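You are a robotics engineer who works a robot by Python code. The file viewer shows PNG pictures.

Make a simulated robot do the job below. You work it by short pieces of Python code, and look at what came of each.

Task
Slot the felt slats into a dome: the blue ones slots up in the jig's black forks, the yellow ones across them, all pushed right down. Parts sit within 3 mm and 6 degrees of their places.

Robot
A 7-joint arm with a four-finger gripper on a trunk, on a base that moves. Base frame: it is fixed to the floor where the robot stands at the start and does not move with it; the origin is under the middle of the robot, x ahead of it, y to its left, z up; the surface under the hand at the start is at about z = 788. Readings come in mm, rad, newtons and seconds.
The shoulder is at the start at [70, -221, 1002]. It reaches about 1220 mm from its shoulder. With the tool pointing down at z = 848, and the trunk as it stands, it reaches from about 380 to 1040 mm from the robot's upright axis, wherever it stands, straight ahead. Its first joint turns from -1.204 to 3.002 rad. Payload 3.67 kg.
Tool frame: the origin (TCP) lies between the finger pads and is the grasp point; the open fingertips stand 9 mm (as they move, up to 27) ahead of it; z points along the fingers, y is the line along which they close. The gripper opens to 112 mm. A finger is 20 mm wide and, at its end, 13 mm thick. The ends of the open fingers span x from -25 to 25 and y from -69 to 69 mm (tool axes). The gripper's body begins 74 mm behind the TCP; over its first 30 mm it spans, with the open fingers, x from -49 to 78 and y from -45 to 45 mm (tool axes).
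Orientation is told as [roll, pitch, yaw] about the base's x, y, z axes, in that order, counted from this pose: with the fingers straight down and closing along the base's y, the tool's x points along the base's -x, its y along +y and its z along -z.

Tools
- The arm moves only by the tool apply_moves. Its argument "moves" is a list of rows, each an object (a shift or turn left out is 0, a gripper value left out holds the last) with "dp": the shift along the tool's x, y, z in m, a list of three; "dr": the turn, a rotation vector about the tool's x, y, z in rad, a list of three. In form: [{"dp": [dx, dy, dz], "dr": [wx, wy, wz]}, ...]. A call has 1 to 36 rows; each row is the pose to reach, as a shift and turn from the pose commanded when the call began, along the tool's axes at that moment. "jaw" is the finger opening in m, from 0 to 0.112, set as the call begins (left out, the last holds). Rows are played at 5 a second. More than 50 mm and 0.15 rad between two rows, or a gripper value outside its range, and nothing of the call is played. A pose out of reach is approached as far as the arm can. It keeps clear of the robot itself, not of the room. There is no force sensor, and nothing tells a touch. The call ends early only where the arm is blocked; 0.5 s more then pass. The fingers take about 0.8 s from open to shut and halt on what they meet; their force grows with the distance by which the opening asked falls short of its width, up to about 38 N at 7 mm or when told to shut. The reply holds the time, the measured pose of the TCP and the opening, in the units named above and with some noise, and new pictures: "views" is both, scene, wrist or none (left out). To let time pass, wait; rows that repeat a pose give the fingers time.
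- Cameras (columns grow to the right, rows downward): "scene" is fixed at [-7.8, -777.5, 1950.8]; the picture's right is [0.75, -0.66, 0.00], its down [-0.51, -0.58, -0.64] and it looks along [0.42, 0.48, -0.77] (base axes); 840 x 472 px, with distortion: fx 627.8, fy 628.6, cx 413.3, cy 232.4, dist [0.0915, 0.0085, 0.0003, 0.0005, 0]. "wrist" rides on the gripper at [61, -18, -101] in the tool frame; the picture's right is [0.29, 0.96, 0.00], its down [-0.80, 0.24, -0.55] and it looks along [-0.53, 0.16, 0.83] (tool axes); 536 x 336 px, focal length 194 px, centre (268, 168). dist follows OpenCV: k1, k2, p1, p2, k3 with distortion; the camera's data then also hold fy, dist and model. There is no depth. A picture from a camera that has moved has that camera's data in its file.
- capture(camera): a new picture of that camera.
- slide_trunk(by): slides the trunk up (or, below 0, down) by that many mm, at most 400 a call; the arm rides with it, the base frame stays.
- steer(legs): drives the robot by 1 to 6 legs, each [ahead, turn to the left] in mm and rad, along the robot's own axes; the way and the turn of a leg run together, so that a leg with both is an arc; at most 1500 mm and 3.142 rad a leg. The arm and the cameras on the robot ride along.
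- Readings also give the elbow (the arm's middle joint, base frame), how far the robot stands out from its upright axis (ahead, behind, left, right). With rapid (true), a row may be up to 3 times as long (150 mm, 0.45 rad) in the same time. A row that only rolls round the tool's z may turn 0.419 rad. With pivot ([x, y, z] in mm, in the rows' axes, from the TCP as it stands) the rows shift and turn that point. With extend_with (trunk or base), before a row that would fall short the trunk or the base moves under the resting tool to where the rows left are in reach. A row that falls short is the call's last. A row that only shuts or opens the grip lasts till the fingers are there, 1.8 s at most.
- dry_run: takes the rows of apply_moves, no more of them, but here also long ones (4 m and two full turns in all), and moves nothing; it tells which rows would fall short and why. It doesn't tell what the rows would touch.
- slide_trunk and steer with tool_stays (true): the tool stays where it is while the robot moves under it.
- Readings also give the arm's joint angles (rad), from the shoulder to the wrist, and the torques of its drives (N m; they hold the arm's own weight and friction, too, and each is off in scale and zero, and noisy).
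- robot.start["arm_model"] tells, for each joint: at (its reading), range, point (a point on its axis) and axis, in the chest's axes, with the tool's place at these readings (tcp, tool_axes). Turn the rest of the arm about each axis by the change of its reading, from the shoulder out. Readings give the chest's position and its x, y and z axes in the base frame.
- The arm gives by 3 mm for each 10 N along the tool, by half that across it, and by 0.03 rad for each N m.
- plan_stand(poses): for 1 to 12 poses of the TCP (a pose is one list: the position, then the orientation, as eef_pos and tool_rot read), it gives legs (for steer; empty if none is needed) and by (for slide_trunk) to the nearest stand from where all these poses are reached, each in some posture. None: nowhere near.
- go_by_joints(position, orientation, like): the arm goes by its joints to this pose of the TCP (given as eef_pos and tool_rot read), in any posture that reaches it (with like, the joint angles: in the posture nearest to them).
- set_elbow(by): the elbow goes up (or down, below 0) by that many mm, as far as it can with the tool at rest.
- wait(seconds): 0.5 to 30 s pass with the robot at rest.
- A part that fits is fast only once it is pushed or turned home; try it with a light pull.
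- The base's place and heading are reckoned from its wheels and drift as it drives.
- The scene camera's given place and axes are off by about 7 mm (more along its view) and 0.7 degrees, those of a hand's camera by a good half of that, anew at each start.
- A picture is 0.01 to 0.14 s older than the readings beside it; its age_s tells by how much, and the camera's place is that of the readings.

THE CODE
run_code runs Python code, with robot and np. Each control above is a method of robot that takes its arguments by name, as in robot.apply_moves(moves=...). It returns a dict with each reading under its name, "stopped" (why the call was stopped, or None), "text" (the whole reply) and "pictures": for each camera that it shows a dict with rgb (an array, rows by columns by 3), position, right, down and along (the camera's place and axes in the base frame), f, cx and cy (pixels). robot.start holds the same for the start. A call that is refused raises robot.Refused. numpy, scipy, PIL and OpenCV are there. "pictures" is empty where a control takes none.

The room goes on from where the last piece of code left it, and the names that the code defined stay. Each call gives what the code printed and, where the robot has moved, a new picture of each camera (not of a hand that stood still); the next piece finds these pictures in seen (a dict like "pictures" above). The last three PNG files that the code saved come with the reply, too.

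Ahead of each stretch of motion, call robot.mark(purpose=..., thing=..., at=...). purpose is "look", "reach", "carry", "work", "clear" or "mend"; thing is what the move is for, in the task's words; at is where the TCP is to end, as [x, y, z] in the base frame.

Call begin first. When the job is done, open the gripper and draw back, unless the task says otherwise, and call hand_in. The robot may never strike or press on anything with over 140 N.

Request:
begin()

```text
The code runs in /workdir/runs/start0.
t: 0.0
eef_pos: [574.4, -271.9, 1047.0]
tool_rot: [0.0, 0.0, 0.0]
grip_width: 112.0
joint angles: [2.96, 0.595, 0.335, 2.073, -0.679, -1.176, 0.583]
joint torques: [22.09, -15.29, 11.25, -13.13, -0.06, -0.02, -0.02]
elbow: [180.9, -501.9, 1424.6]
trunk travel left (down, up): [-450.0, 390.0]
robot x, y, heading: [-2.1, 4.4, -0.001]
stands out: [639.0, 280.0, 300.0, 597.0]
chest position: [-0.2, 0.8, 1002.5]
chest axes: [[1.0, 0.0, -0.0001], [0.0, 1.0, 0.0004], [0.0001, -0.0004, 1.0]]
at 0 s; pictures: scene, wrist
```

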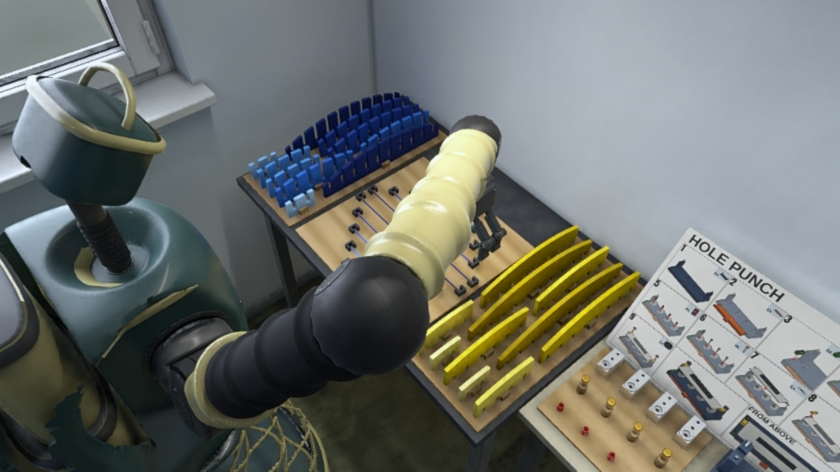

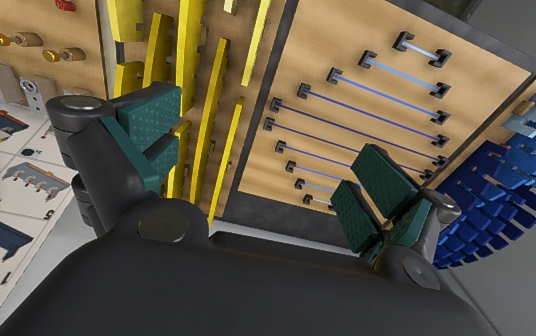

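```python
import numpy as np, cv2, json
from PIL import Image
s=robot.start
for k,v in s.items():
    if k!='pictures': print(k,':',v)
for c,p in s['pictures'].items():
    print(c,{k:(v if k!='rgb' else v.shape) for k,v in p.items()})
def up(img,box,sc,name):
    x0,y0,x1,y1=box
    im=Image.fromarray(img[y0:y1,x0:x1]).resize((int((x1-x0)*sc),int((y1-y0)*sc)),Image.BICUBIC); im.save(name)
sc=s['pictures']['scene']['rgb']
up(sc,(225,80,465,280),5,'a.png')
up(sc,(400,200,660,450),4.5,'b.png')
up(s['pictures']['wrist']['rgb'],(0,0,536,336),2.6,'c.png')
```

```text
stopped : None
text : t: 0.0
eef_pos: [574.4, -271.9, 1047.0]
tool_rot: [0.0, 0.0, 0.0]
grip_width: 112.0
joint angles: [2.96, 0.595, 0.335, 2.073, -0.679, -1.176, 0.583]
joint torques: [22.09, -15.29, 11.25, -13.13, -0.06, -0.02, -0.02]
elbow: [180.9, -501.9, 1424.6]
trunk travel left (down, up): [-450.0, 390.0]
robot x, y, heading: [-2.1, 4.4, -0.001]
stands out: [639.0, 280.0, 300.0, 597.0]
chest position: [-0.2, 0.8, 1002.5]
chest axes: [[1.0, 0.0, -0.0001], [0.0, 1.0, 0.0004], [0.0001, -0.0004, 1.0]]
t : 0.0
eef_pos : [574.4, -271.9, 1047.0]
tool_rot : [0.0, 0.0, 0.0]
grip_width : 112.0
joint angles : [2.96, 0.595, 0.335, 2.073, -0.679, -1.176, 0.583]
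joint torques : [22.09, -15.29, 11.25, -13.13, -0.06, -0.02, -0.02]
elbow : [180.9, -501.9, 1424.6]
trunk travel left (down, up) : [-450.0, 390.0]
robot x, y, heading : [-2.1, 4.4, -0.001]
stands out : [639.0, 280.0, 300.0, 597.0]
chest position : [-0.2, 0.8, 1002.5]
chest axes : [[1.0, 0.0, -0.0001], [0.0, 1.0, 0.0004], [0.0001, -0.0004, 1.0]]
arm_model : {'at': [2.96008, 0.59446, 0.33545, 2.07397, -0.67841, -1.17705, 0.58294], 'range': [[-1.15192, 2.96706], [-0.40143, 2.56563], [-2.56563, 2.56563], [0.03491, 2.51327], [-2.86234, 2.86234], [-2.00713, 2.00713], [-3.00197, 3.00197]], 'point': [[69.9, -135.7, 0.2], [69.9, -221.0, 0.2], [93.2, -308.4, 127.3], [182.8, -502.1, 424.4], [322.9, -437.1, 391.8], [574.5, -271.0, 266.6], [574.5, -271.0, 211.6]], 'axis': [[0.0, -1.0, 0.0004], [0.9836, -0.0001, -0.1805], [0.1495, -0.5597, 0.8151], [-0.2283, 0.7825, 0.5793], [0.7707, 0.5088, -0.3836], [0.5511, -0.8344, 0.0004], [0.0003, -0.0003, -1.0]], 'slides': [False, False, False, False, False, False, False], 'tcp': [574.5, -271.1, 45.1], 'tool_axes': [[-1.0, -0.0007, -0.0003], [-0.0007, 1.0, -0.0003], [0.0003, -0.0003, -1.0]]}
scene {'position': array([  -7.8, -777.5, 1950.8]), 'right': array([ 0.751 , -0.6603,  0.    ]), 'down': array([-0.5081, -0.5779, -0.6387]), 'along': array([ 0.4217,  0.4797, -0.7694]), 'f': 627.8, 'cx': 413.3, 'cy': 232.4, 'fy': 628.6, 'dist': array([0.0915, 0.0085, 0.0003, 0.0005, 0.    ]), 'model': 'radial', 'age_s': 0.085, 'rgb': (472, 840, 3)}
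wrist {'position': array([ 513.5, -291.2, 1147.6]), 'right': array([-2.885e-01,  9.575e-01,  6.000e-04]), 'down': array([0.7969, 0.2397, 0.5545]), 'along': array([ 0.5308,  0.1605, -0.8322]), 'f': 193.8, 'cx': 268.0, 'cy': 168.0, 'age_s': 0.091, 'rgb': (336, 536, 3)}
at 0 s; pictures: a.png, b.png, c.png
```

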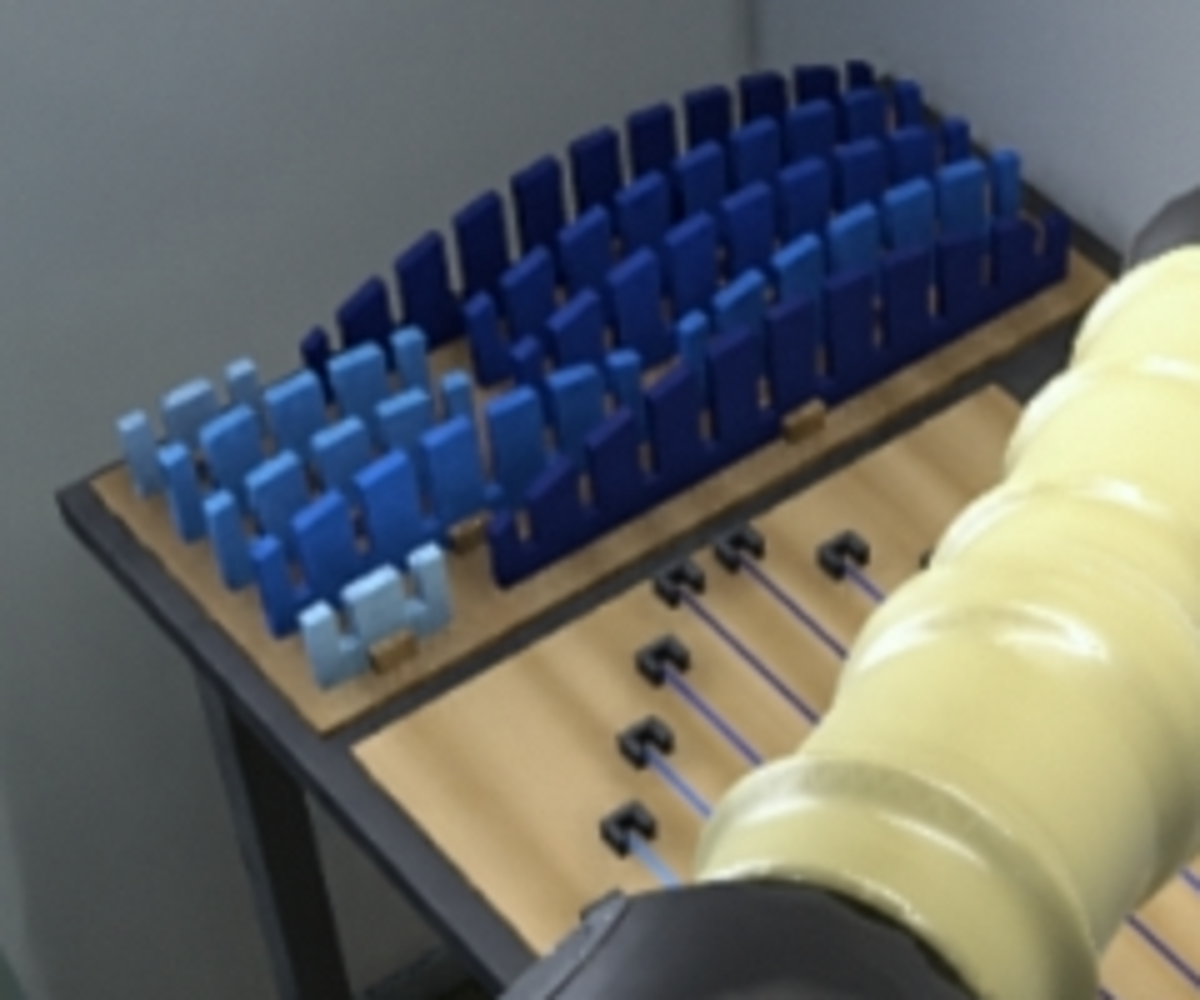

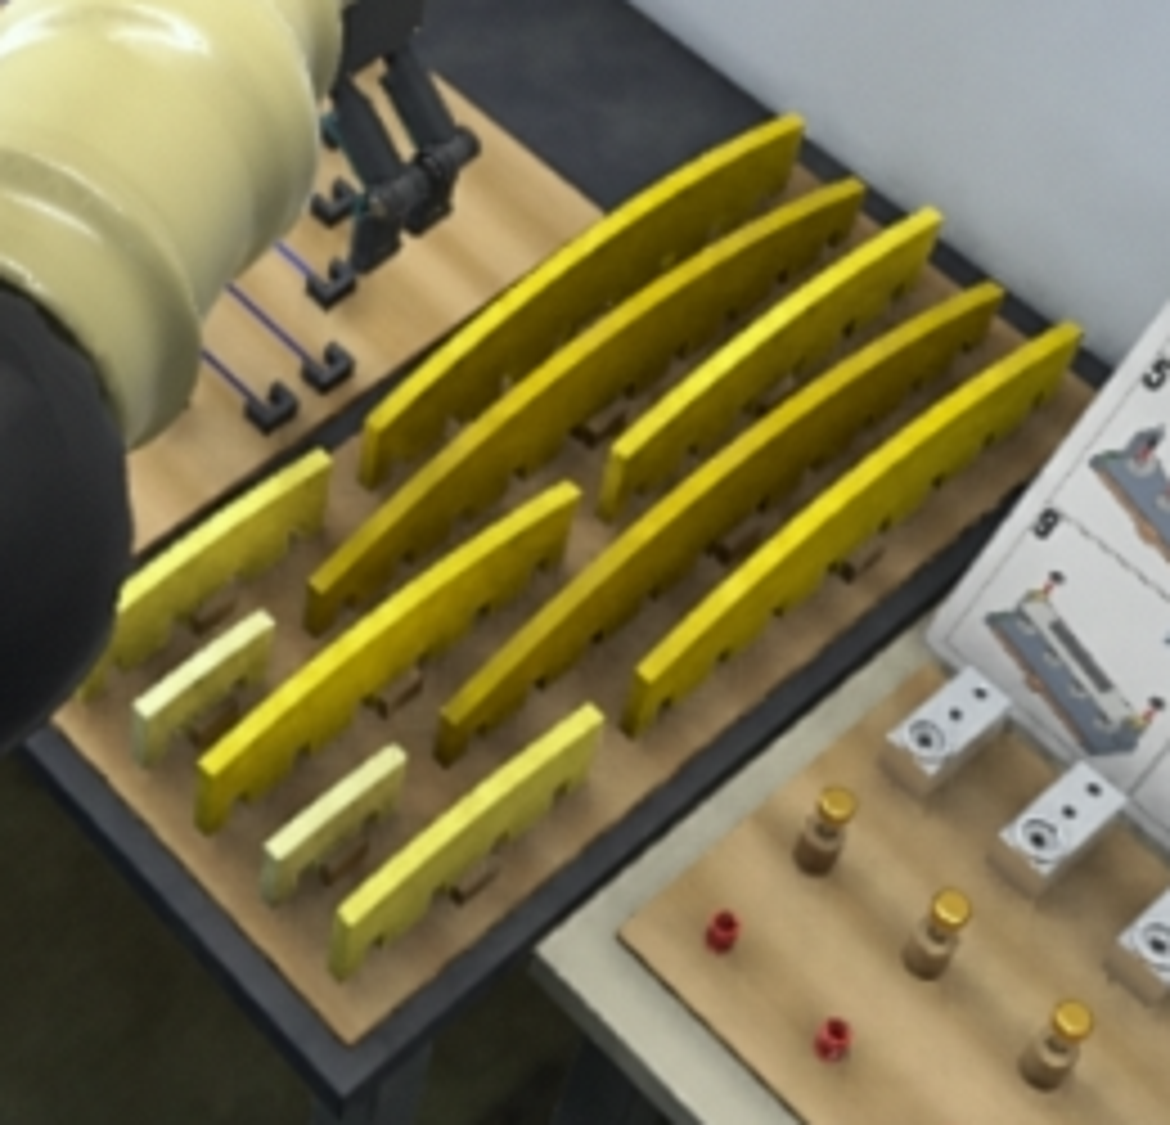

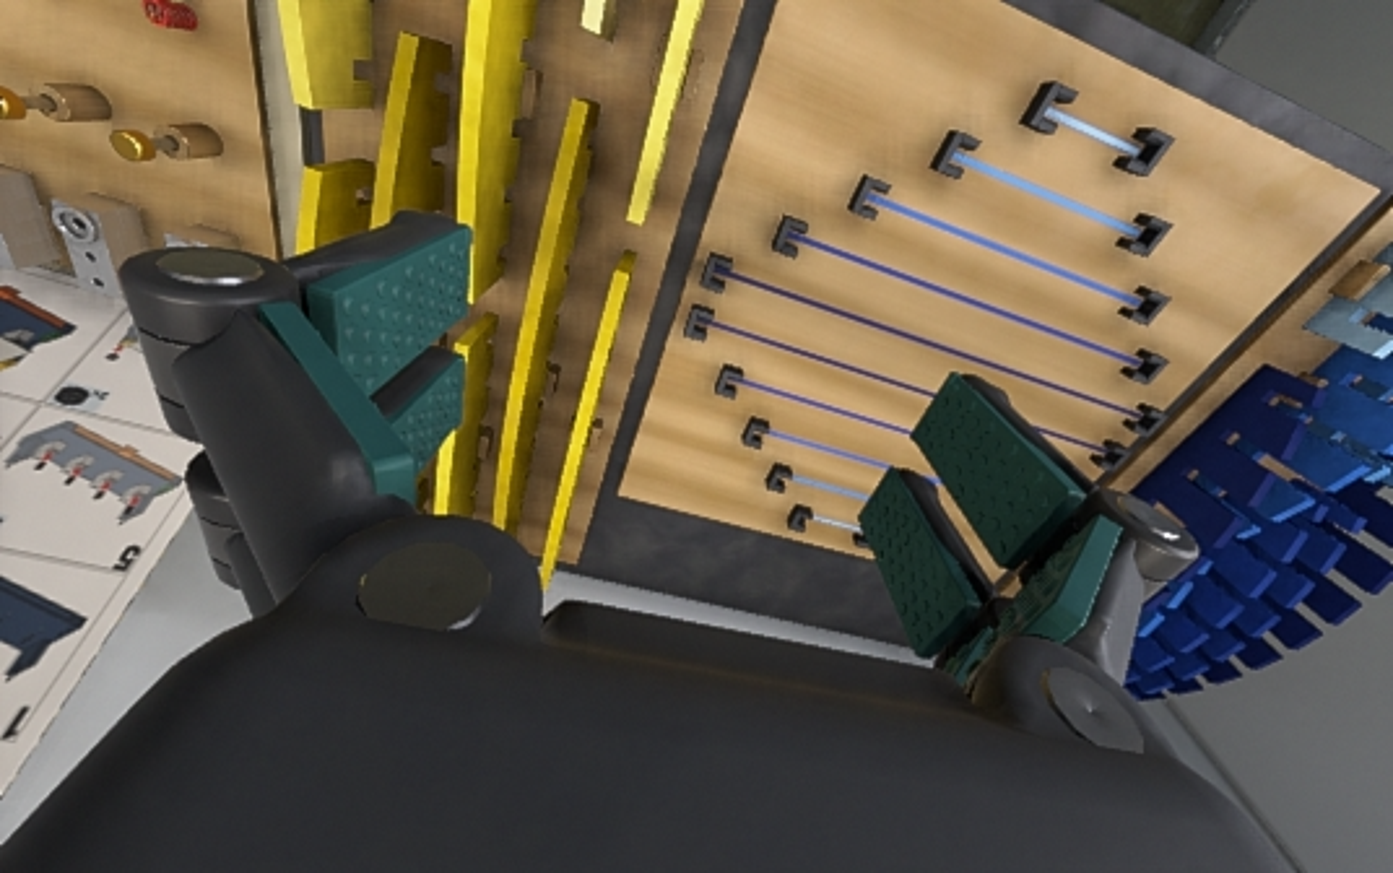

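```python
import time
from scipy.spatial.transform import Rotation as Rot
from scipy.optimize import least_squares
def cap(cam,n=6):
    ps=[robot.capture(camera=cam)['pictures'][cam] for i in range(n)]
    p=dict(ps[-1]); p['rgb']=np.clip(np.mean([q['rgb'].astype(float) for q in ps],0)+.5,0,255).astype(np.uint8)
    for k in ['position','right','down','along']:
        p[k]=np.mean([q[k] for q in ps],0)
    p['all']=[(q['position'],q['right'],q['down'],q['along']) for q in ps]
    return p
r=robot.capture(camera='wrist'); print(r.keys()); print(r['text'])
S0=cap('scene',10); W0=cap('wrist',10)
for a in W0['all']: print(a)
def camR(p):
    R=np.array([p['right'],p['down'],p['along']],float)
    u,s_,vt=np.linalg.svd(R); return u@vt
def proj(p,X):
    X=np.asarray(X,float); c=(X-p['position'])@camR(p).T
    x=c[...,0]/c[...,2]; y=c[...,1]/c[...,2]
    if 'dist' in p:
        k1,k2,p1,p2,k3=p['dist']; r2=x*x+y*y; f=1+k1*r2+k2*r2*r2+k3*r2**3
        x,y=x*f+2*p1*x*y+p2*(r2+2*x*x), y*f+p1*(r2+2*y*y)+2*p2*x*y
    return np.stack([p['f']*x+p['cx'],p.get('fy',p['f'])*y+p['cy']],-1)
def ray(p,uv):
    uv=np.asarray(uv,float); x=(uv[...,0]-p['cx'])/p['f']; y=(uv[...,1]-p['cy'])/p.get('fy',p['f'])
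    if 'dist' in p:
        k1,k2,p1,p2,k3=p['dist']; x0,y0=x.copy(),y.copy()
        for i in range(20):
            r2=x*x+y*y; f=1+k1*r2+k2*r2*r2+k3*r2**3
            x,y=(x0-2*p1*x*y-p2*(r2+2*x*x))/f,(y0-p1*(r2+2*y*y)-2*p2*x*y)/f
    d=np.stack([x,y,np.ones_like(x)],-1)@camR(p); return d/np.linalg.norm(d,axis=-1,keepdims=True)
def hit(p,uv,val,ax=2):
    d=ray(p,uv); t=(val-p['position'][ax])/d[...,ax]; return p['position']+d*t[...,None]
def rect(p,z,xr,yr,sc,grid=50):
    # top view: up=+x, left=+y
    xs=np.arange(xr[1],xr[0],-1/sc); ys=np.arange(yr[1],yr[0],-1/sc)
    Y,X=np.meshgrid(ys,xs); uv=proj(p,np.stack([X,Y,np.full_like(X,z)],-1)).astype(np.float32)
    im=cv2.remap(p['rgb'],uv[...,0],uv[...,1],cv2.INTER_CUBIC)
    if grid:
        for x in range(int(np.ceil(xr[0]/grid))*grid,int(xr[1]),grid):
            v=int(round((xr[1]-x)*sc)); cv2.line(im,(0,v),(12,v),(255,0,0),1); cv2.putText(im,str(x),(14,v+4),0,.4,(255,0,0),1)
        for y in range(int(np.ceil(yr[0]/grid))*grid,int(yr[1]),grid):
            u=int(round((yr[1]-y)*sc)); cv2.line(im,(u,0),(u,12),(255,0,0),1); cv2.putText(im,str(y),(u-14,24),0,.4,(255,0,0),1)
    return im
Image.fromarray(rect(S0,788,(350,1100),(-700,400),1.3)).save('a.png')
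Image.fromarray(rect(W0,788,(350,1100),(-700,400),1.3)).save('b.png')
```

```text
dict_keys(['stopped', 'text', 'taken', 'pictures'])
taken
(array([ 513.5, -291.2, 1147.6]), array([-2.885e-01,  9.575e-01,  6.000e-04]), array([0.7969, 0.2397, 0.5545]), array([ 0.5308,  0.1605, -0.8322]))
(array([ 513.5, -291.2, 1147.6]), array([-2.885e-01,  9.575e-01,  6.000e-04]), array([0.7969, 0.2397, 0.5545]), array([ 0.5308,  0.1605, -0.8322]))
(array([ 513.5, -291.2, 1147.6]), array([-2.885e-01,  9.575e-01,  6.000e-04]), array([0.7969, 0.2397, 0.5545]), array([ 0.5308,  0.1605, -0.8322]))
(array([ 513.5, -291.2, 1147.6]), array([-2.885e-01,  9.575e-01,  6.000e-04]), array([0.7969, 0.2397, 0.5545]), array([ 0.5308,  0.1605, -0.8322]))
(array([ 513.5, -291.2, 1147.6]), array([-2.885e-01,  9.575e-01,  6.000e-04]), array([0.7969, 0.2397, 0.5545]), array([ 0.5308,  0.1605, -0.8322]))
(array([ 513.5, -291.2, 1147.6]), array([-2.885e-01,  9.575e-01,  6.000e-04]), array([0.7969, 0.2397, 0.5545]), array([ 0.5308,  0.1605, -0.8322]))
(array([ 513.5, -291.2, 1147.6]), array([-2.885e-01,  9.575e-01,  6.000e-04]), array([0.7969, 0.2397, 0.5545]), array([ 0.5308,  0.1605, -0.8322]))
(array([ 513.5, -291.2, 1147.6]), array([-2.885e-01,  9.575e-01,  6.000e-04]), array([0.7969, 0.2397, 0.5545]), array([ 0.5308,  0.1605, -0.8322]))
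(array([ 513.5, -291.2, 1147.6]), array([-2.885e-01,  9.575e-01,  6.000e-04]), array([0.7969, 0.2397, 0.5545]), array([ 0.5308,  0.1605, -0.8322]))
(array([ 513.5, -291.2, 1147.6]), array([-2.885e-01,  9.575e-01,  6.000e-04]), array([0.7969, 0.2397, 0.5545]), array([ 0.5308,  0.1605, -0.8322]))
at 0 s; pictures: a.png, b.png
```

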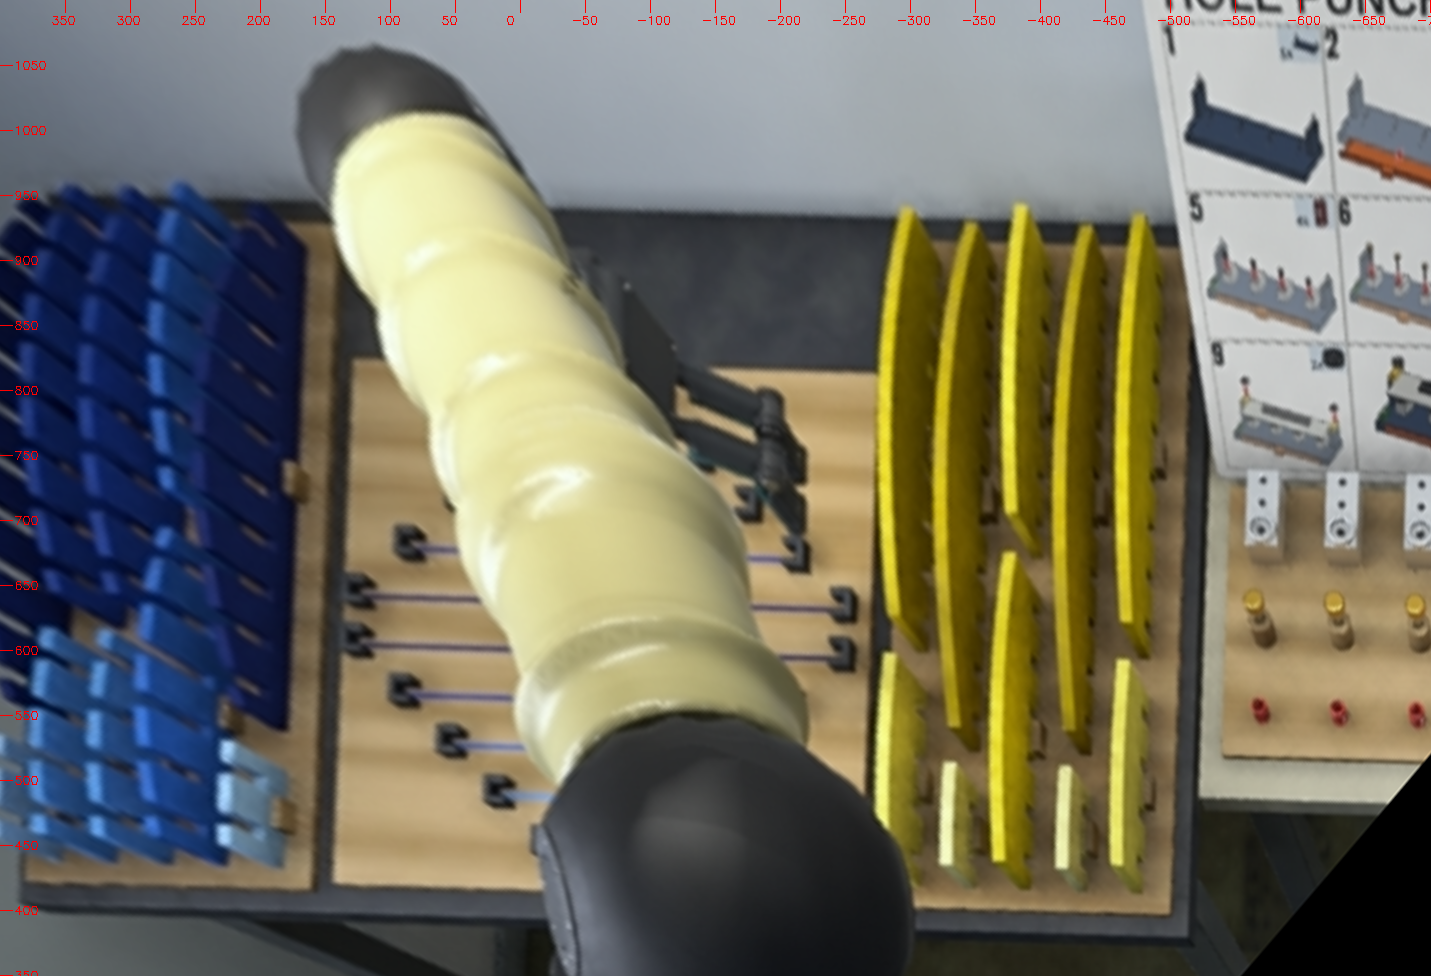

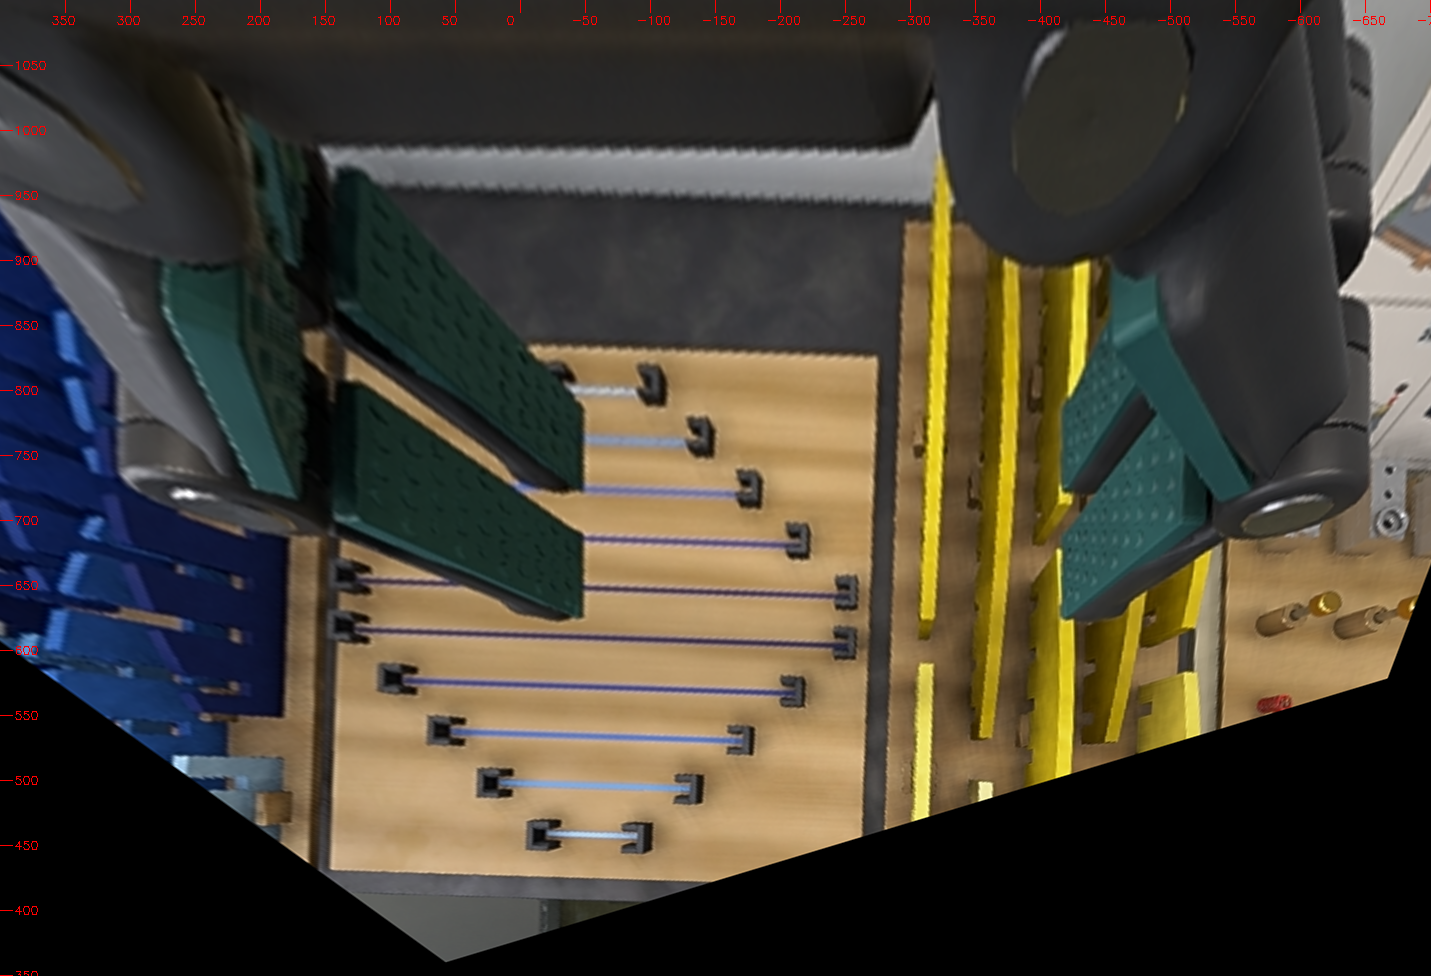

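```python
def upg(img,box,sc,name,gam=1.0,step=10):
    x0,y0,x1,y1=box
    a=(255*(img[y0:y1,x0:x1]/255.)**gam).astype(np.uint8)
    im=cv2.resize(a,None,fx=sc,fy=sc,interpolation=cv2.INTER_CUBIC)
    if step:
        for x in range(int(np.ceil(x0/step))*step,x1,step):
            u=int((x-x0+.5)*sc); cv2.line(im,(u,0),(u,8),(255,0,0),1); cv2.putText(im,str(x),(u-12,20),0,.35,(255,0,0),1)
        for y in range(int(np.ceil(y0/step))*step,y1,step):
            v=int((y-y0+.5)*sc); cv2.line(im,(0,v),(8,v),(255,0,0),1); cv2.putText(im,str(y),(10,v+4),0,.35,(255,0,0),1)
    if name: Image.fromarray(im).save(name)
    return im
upg(S0['rgb'],(235,85,455,235),7,'a.png',0.65)
upg(W0['rgb'],(255,20,465,215),6,'b.png',0.7)
upg(W0['rgb'],(95,0,285,130),7,'c.png',0.8)
print(hit(S0,[375,85],950,0),hit(S0,[372,10],950,0))
```

```text
[950.         490.00855979 749.43298358] [ 950.          483.45693615 1000.92319513]
at 0 s; pictures: a.png, b.png, c.png
```

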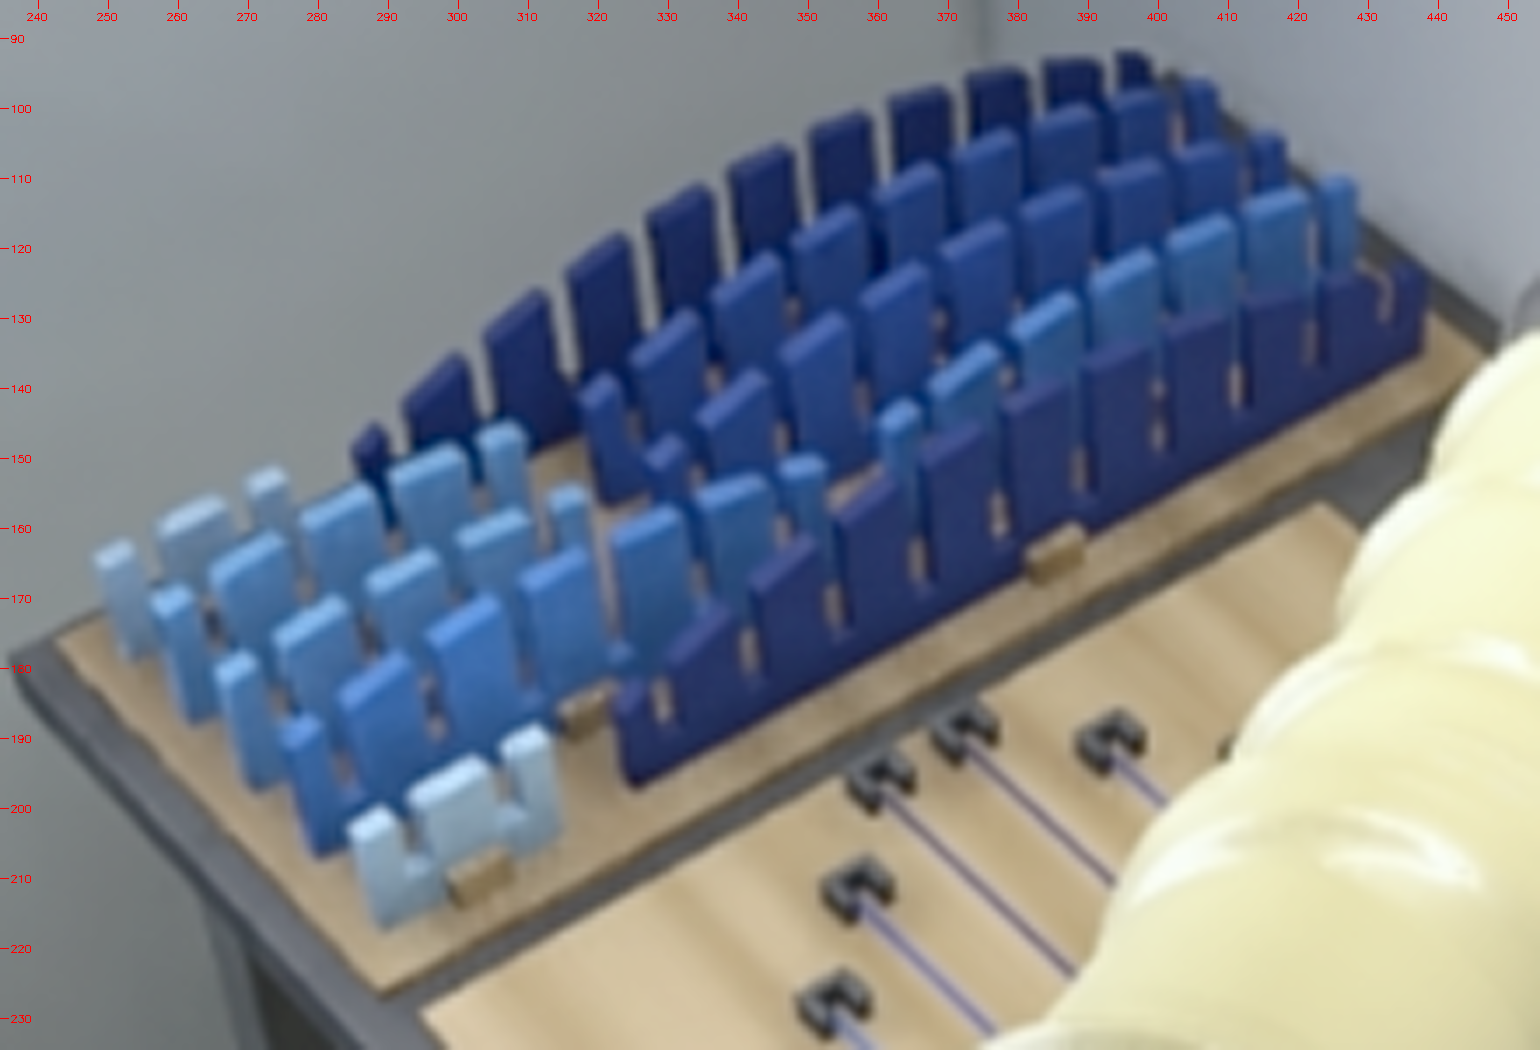

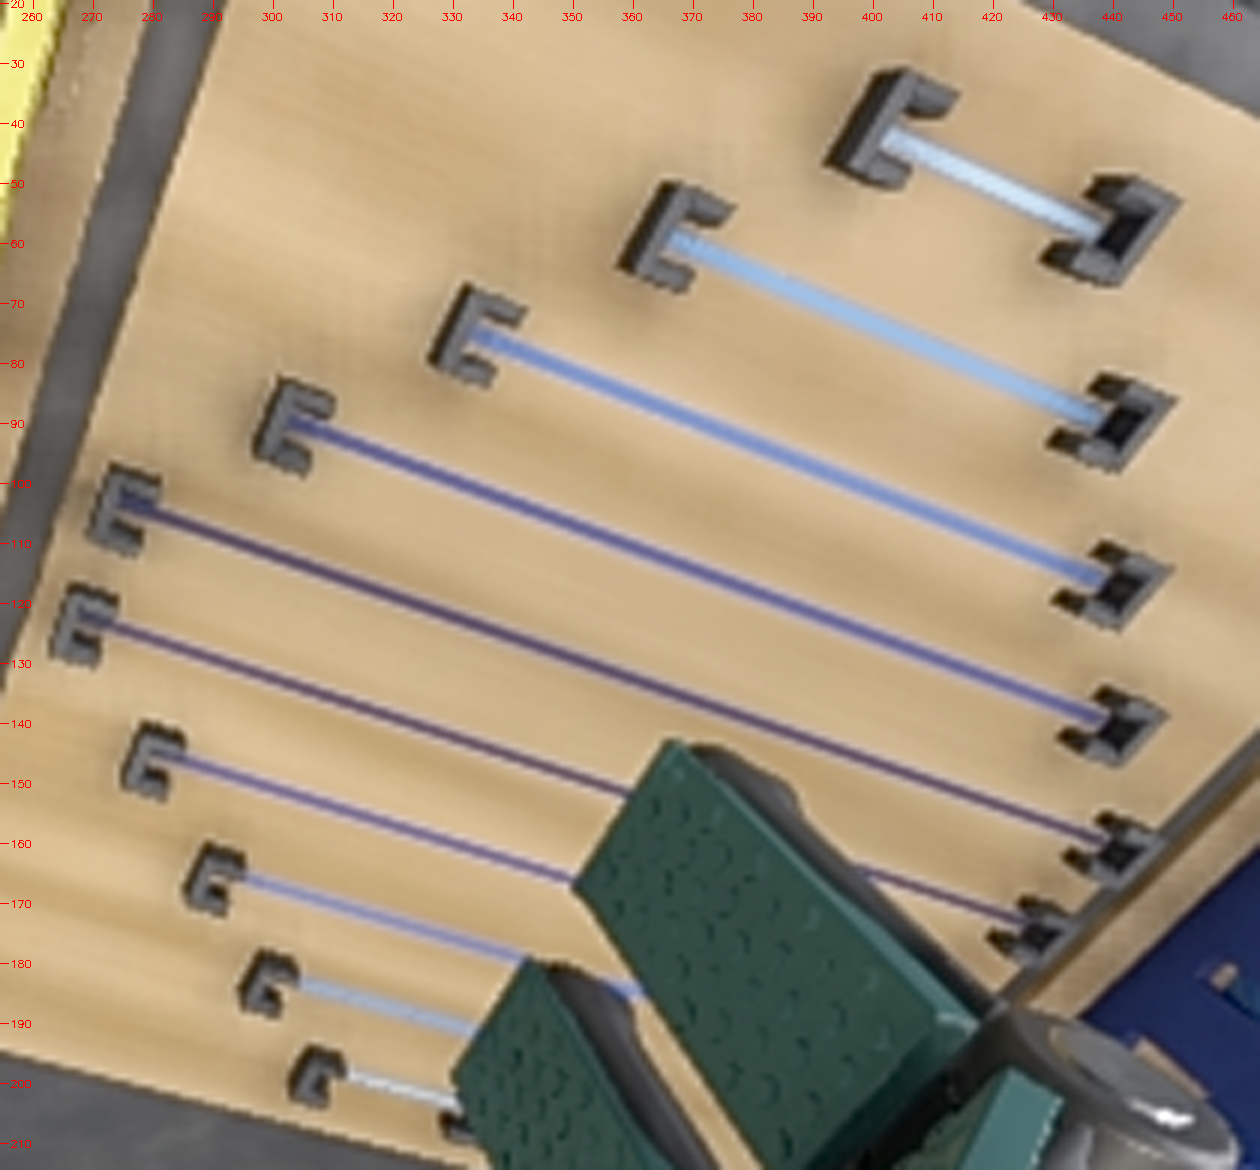

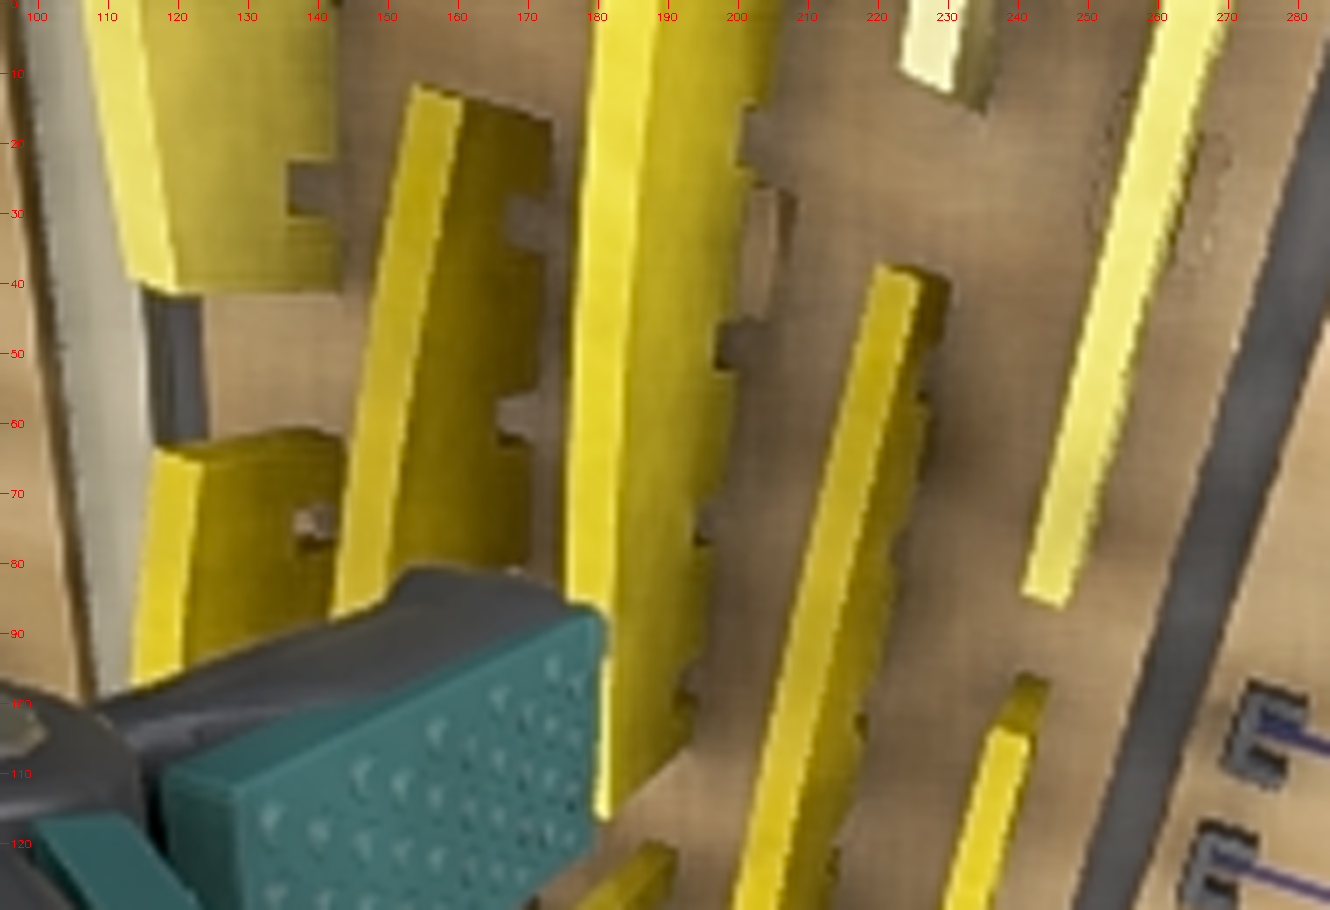

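```python
R0=np.diag([-1.,1,-1])
def rpy2R(r): return Rot.from_euler('xyz',r).as_matrix()@R0
def R2rpy(R): return Rot.from_matrix(R@R0.T).as_euler('xyz')
CMD={'p':np.array(s['eef_pos'],float),'R':rpy2R(s['tool_rot'])}
LOG=[]
def rows_for(poses):
    out=[]
    for p,R in poses:
        out.append({'dp':[float(v) for v in CMD['R'].T@(np.asarray(p)-CMD['p'])/1000],'dr':[float(v) for v in Rot.from_matrix(CMD['R'].T@R).as_rotvec()]})
    return out
def dry(poses): 
    r=robot.dry_run(moves=rows_for(poses)); return r['text']
print(dry([((540,-130,1030),R0),((505,20,1005),R0),((475,185,950),R0),((475,185,840),R0),((475,185,950),R0),((457,-55,900),rpy2R([0,0,-1.57]))]))
print(dry([((475,185,950),R0),((457,-55,900),rpy2R([0,0,1.57])),((800,-60,840),rpy2R([0,0,1.57])),((740,360,880),R0),((470,360,840),R0),((470,-480,840),R0)]))
print(robot.apply_moves.__doc__)
# rough rack measures from the scene camera
for n,uv in dict(b10a=(325.5,197.3),b10b=(438,135),b2a=(289.5,217.3),b2b=(315,203.5),b6=(280,207),b4=(270.5,197.5),b4b=(262,188),b2c=(253,179),rackc=(289.5,226.5),rackc2=(242.5,175.5),jigc=(295,229),jigc2=(423,156.3)).items(): print(n,hit(S0,uv,788).round(1))
for n,uv in dict(jigc=(531,73),jigc2=(238,190),b10a=(487.5,140),b2b=(502,125)).items(): print(n,hit(W0,uv,788).round(1))
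```

```text
every row is in reach
every row is in reach
None
b10a [539.2 179.7 788. ]
b10b [910.6 164.1 788. ]
b2a [433.6 183.6 788. ]
b2b [507.  179.8 788. ]
b6 [435.2 227.2 788. ]
b4 [435.3 269.6 788. ]
b4b [437.4 311.5 788. ]
b2c [437.5 353.7 788. ]
rackc [416.9 159.  788. ]
rackc2 [424.1 382.  788. ]
jigc [422.3 143.7 788. ]
jigc2 [823.2 128.5 788. ]
jigc [431.6 146.4 788. ]
jigc2 [ 824.8 -272.8  788. ]
b10a [548.6 186.2 788. ]
b2b [515.6 184.8 788. ]
at 0 s; pictures: scene, wrist
```

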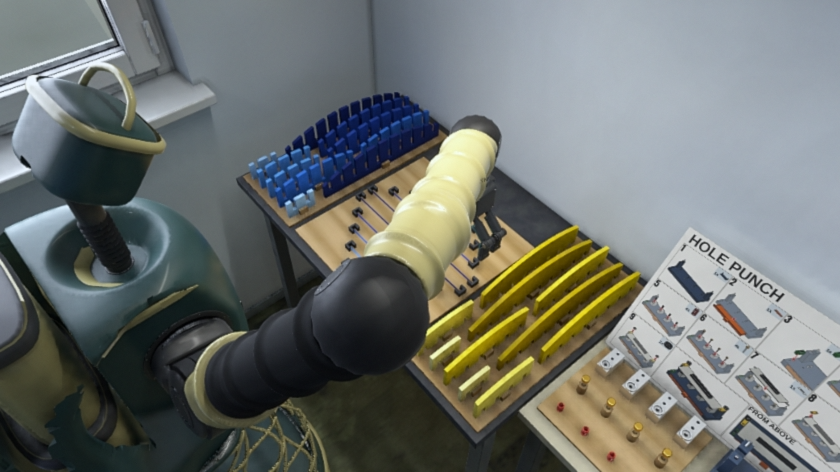

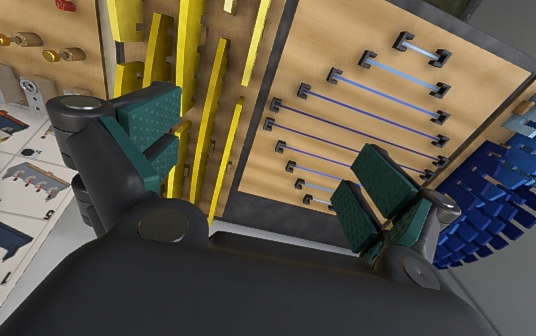

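```python
from scipy.spatial.transform import Slerp
def path(wps,v=200.,w=0.65,acc=500.,blend=25.,vend=None):
    """wps: list of (p,R); rounded corners, eased ends; rows at 5 Hz"""
    P=[CMD['p']]+[np.asarray(p,float) for p,R in wps]; Rs=[CMD['R']]+[R for p,R in wps]
    rv=[Rot.from_matrix(R@CMD['R'].T).as_rotvec()*(v/w) for R in Rs]
    Q=np.hstack([np.array(P),np.array(rv)])
    def ln(d): return np.maximum(np.linalg.norm(d[...,:3],axis=-1),np.linalg.norm(d[...,3:],axis=-1))
    pts=[Q[0]]
    for i in range(1,len(Q)-1):
        a,b,c=Q[i-1],Q[i],Q[i+1]; la,lc=ln(b-a),ln(c-b)
        if la<1e-6 or lc<1e-6: pts.append(b); continue
        a2=b+(a-b)*min(blend/la,.5); c2=b+(c-b)*min(blend/lc,.5)
        for t in np.linspace(0,1,12): pts.append((1-t)**2*a2+2*t*(1-t)*b+t*t*c2)
    pts.append(Q[-1]); pts=np.array(pts)
    sarc=np.r_[0,np.cumsum(ln(np.diff(pts,axis=0))+1e-9)]; L=sarc[-1]
    ss=np.linspace(0,L,800); sm=(ss[1:]+ss[:-1])/2
    vv=np.minimum(v,np.minimum(np.sqrt(2*acc*sm),np.sqrt(2*(vend or acc)*(L-sm))))
    tt=np.r_[0,np.cumsum(np.diff(ss)/vv)]; n=max(1,int(np.ceil(tt[-1]/.2)))
    sk=np.interp(np.linspace(0,tt[-1],n+1)[1:],tt,ss)
    q=np.stack([np.interp(sk,sarc,pts[:,j]) for j in range(6)],1); q[-1]=Q[-1]
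    return [(a[:3],Rot.from_rotvec(a[3:]/(v/w)).as_matrix()@CMD['R']) for a in q]
LAST={}
def play(poses,jaw=None,quiet=False):
    kw={} if jaw is None else {'jaw':float(jaw)/1000}
    r=robot.apply_moves(moves=rows_for(poses),**kw)
    CMD['p']=np.array(poses[-1][0],float); CMD['R']=poses[-1][1]
    LOG.append({'cmd':(CMD['p'].copy(),CMD['R'].copy()),'jaw':jaw,'r':{k:v for k,v in r.items() if k!='pictures'}})
    LAST.clear(); LAST.update(r)
    e=np.array(r['eef_pos'])-CMD['p']; er=Rot.from_matrix(rpy2R(r['tool_rot'])@CMD['R'].T).as_rotvec()
    if not quiet: print('t %.1f n%d'%(r['t'],len(poses)),'pos',r['eef_pos'],'rot',r['tool_rot'],'err',e.round(1),(er*1000).round(0),'grip',r['grip_width'],'stop',r['stopped'])
    if r['stopped']: print(r['text'])
    return r
def go(wps,jaw=None,**k): return play(path(wps,**k),jaw)
VIEWS={'w0':W0}
W0['eef']=np.array(s['eef_pos']); W0['rot']=np.array(s['tool_rot']); W0['grip']=112.
def look(name,n=4):
    p=cap('wrist',n); p['eef']=np.array(LAST['eef_pos']); p['rot']=np.array(LAST['tool_rot']); p['grip']=LAST['grip_width']; p['cmd']=(CMD['p'].copy(),CMD['R'].copy()); VIEWS[name]=p; return p
TH=-0.026
def RZ(a): return rpy2R([0,0,a])
robot.mark(purpose='reach',thing='shortest blue slat',at=[476,188,830])
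r=go([((535,-120,1005),RZ(TH/3))]); print(r['text'])
look('w1'); S1=cap('scene',8)
print(VIEWS['w1']['all'])
upg(VIEWS['w1']['rgb'],(0,0,536,336),2.8,'a.png',0.8,step=20);
```

```text
t 1.7 n6 pos [535.3, -121.3, 1004.0] rot [0.002, 0.002, -0.009] err [ 0.3 -1.3 -1. ] [ 2.  2. -0.] grip 112.0 stop None
t: 1.7
eef_pos: [535.3, -121.3, 1004.0]
tool_rot: [0.002, 0.002, -0.009]
grip_width: 112.0
joint angles: [2.882, 0.389, 0.511, 2.187, -0.562, -0.984, 0.792]
joint torques: [22.41, -4.99, 8.56, -14.13, 0.03, 0.13, -0.03]
elbow: [225.9, -400.3, 1465.0]
joints allow a turn about the tool's z of: [2.269, -4.363]
trunk travel left (down, up): [-450.0, 390.0]
robot x, y, heading: [-2.1, 4.4, -0.001]
stands out: [603.0, 280.0, 300.0, 492.0]
chest position: [-0.2, 0.7, 1003.0]
chest axes: [[1.0, -0.0001, -0.0001], [0.0001, 1.0, 0.0005], [0.0001, -0.0005, 1.0]]
[(array([ 473.1, -140.2, 1106.1]), array([-0.2797,  0.9601,  0.003 ]), array([0.8005, 0.2314, 0.5528]), array([ 0.5301,  0.157 , -0.8333])), (array([ 473.1, -140.2, 1106.1]), array([-0.2797,  0.9601,  0.003 ]), array([0.8005, 0.2314, 0.5528]), array([ 0.5301,  0.157 , -0.8333])), (array([ 473.1, -140.2, 1106.1]), array([-0.2797,  0.9601,  0.003 ]), array([0.8005, 0.2314, 0.5528]), array([ 0.5301,  0.157 , -0.8333])), (array([ 473.1, -140.2, 1106.1]), array([-0.2797,  0.9601,  0.003 ]), array([0.8005, 0.2314, 0.5528]), array([ 0.5301,  0.157 , -0.8333]))]
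at 2 s; pictures: scene, wrist, a.png
```

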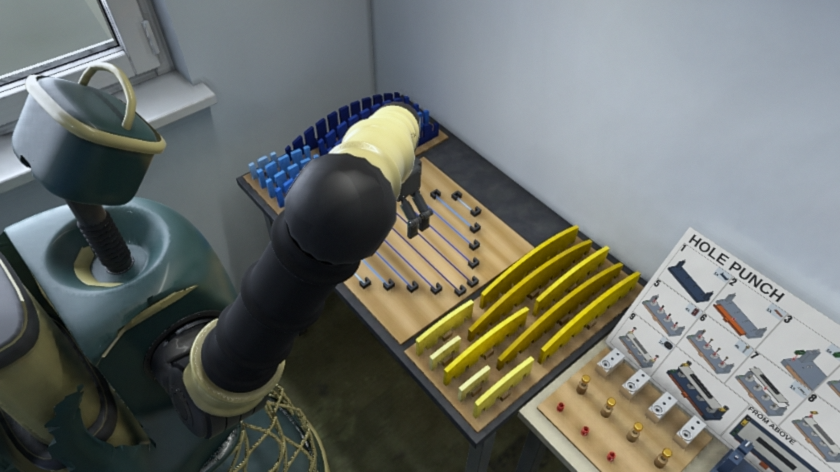

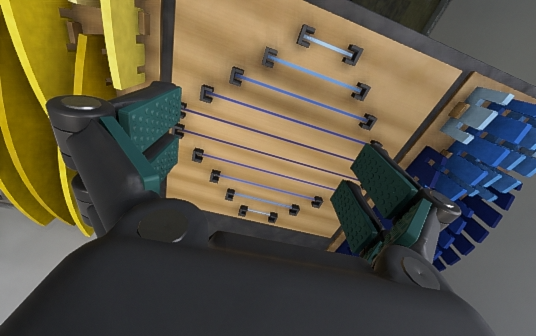

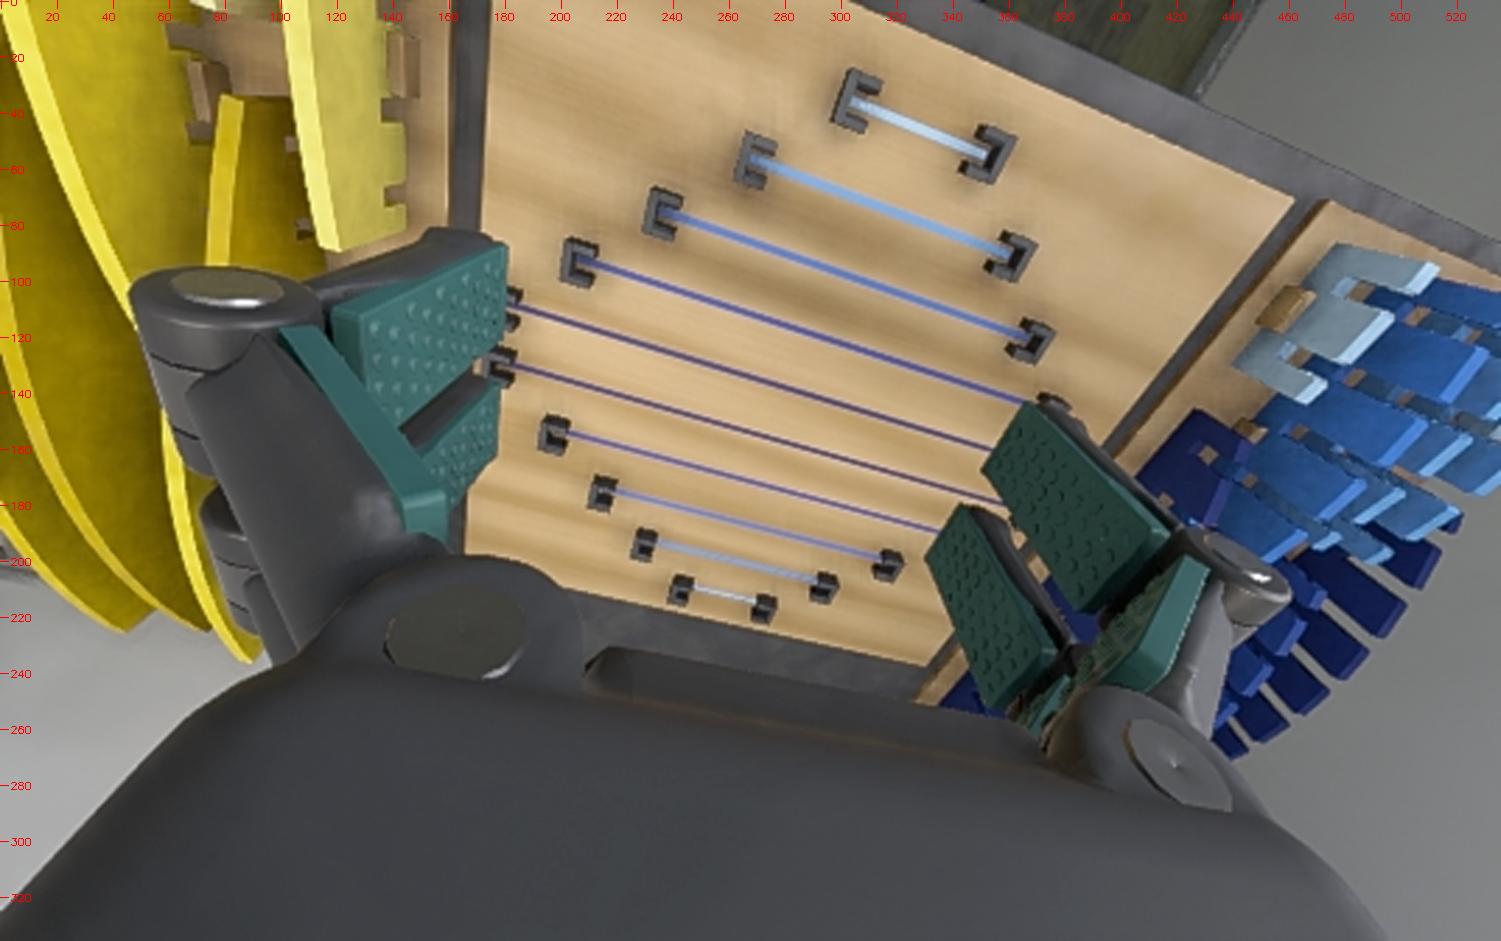

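```python
r=go([((500,45,955),RZ(TH*2/3))]); print(r['text'])
look('w2'); S2=cap('scene',8)
print(VIEWS['w2']['all'][0], seen['wrist']['position'])
upg(VIEWS['w2']['rgb'],(0,0,536,336),2.8,'a.png',0.7,step=20);
upg(S2['rgb'],(320,170,660,450),4.5,'b.png',0.8,step=20);
```

```text
t 3.5 n7 pos [499.0, 46.1, 955.1] rot [-0.002, -0.005, -0.018] err [-1.   1.1  0.1] [-2. -5. -1.] grip 112.0 stop None
t: 3.5
eef_pos: [499.0, 46.1, 955.1]
tool_rot: [-0.002, -0.005, -0.018]
grip_width: 112.0
joint angles: [2.784, 0.115, 0.726, 2.166, -0.449, -0.824, 1.005]
joint torques: [22.92, 8.21, 5.64, -13.03, -0.03, 0.19, -0.12]
elbow: [278.6, -258.8, 1479.5]
joints allow a turn about the tool's z of: [2.443, -4.712]
trunk travel left (down, up): [-450.0, 390.0]
robot x, y, heading: [-2.1, 4.4, -0.001]
stands out: [565.0, 280.0, 300.0, 349.0]
chest position: [-0.3, 1.2, 1002.5]
chest axes: [[1.0, -0.0001, 0.0], [0.0001, 1.0, 0.0], [0.0, 0.0, 1.0]]
(array([ 437.5,   29.4, 1056.9]), array([-0.2711,  0.9626, -0.0044]), array([0.7995, 0.2277, 0.5558]), array([ 0.536 ,  0.1472, -0.8313])) [ 473.1 -140.2 1106.1]
at 4 s; pictures: scene, wrist, a.png, b.png
```

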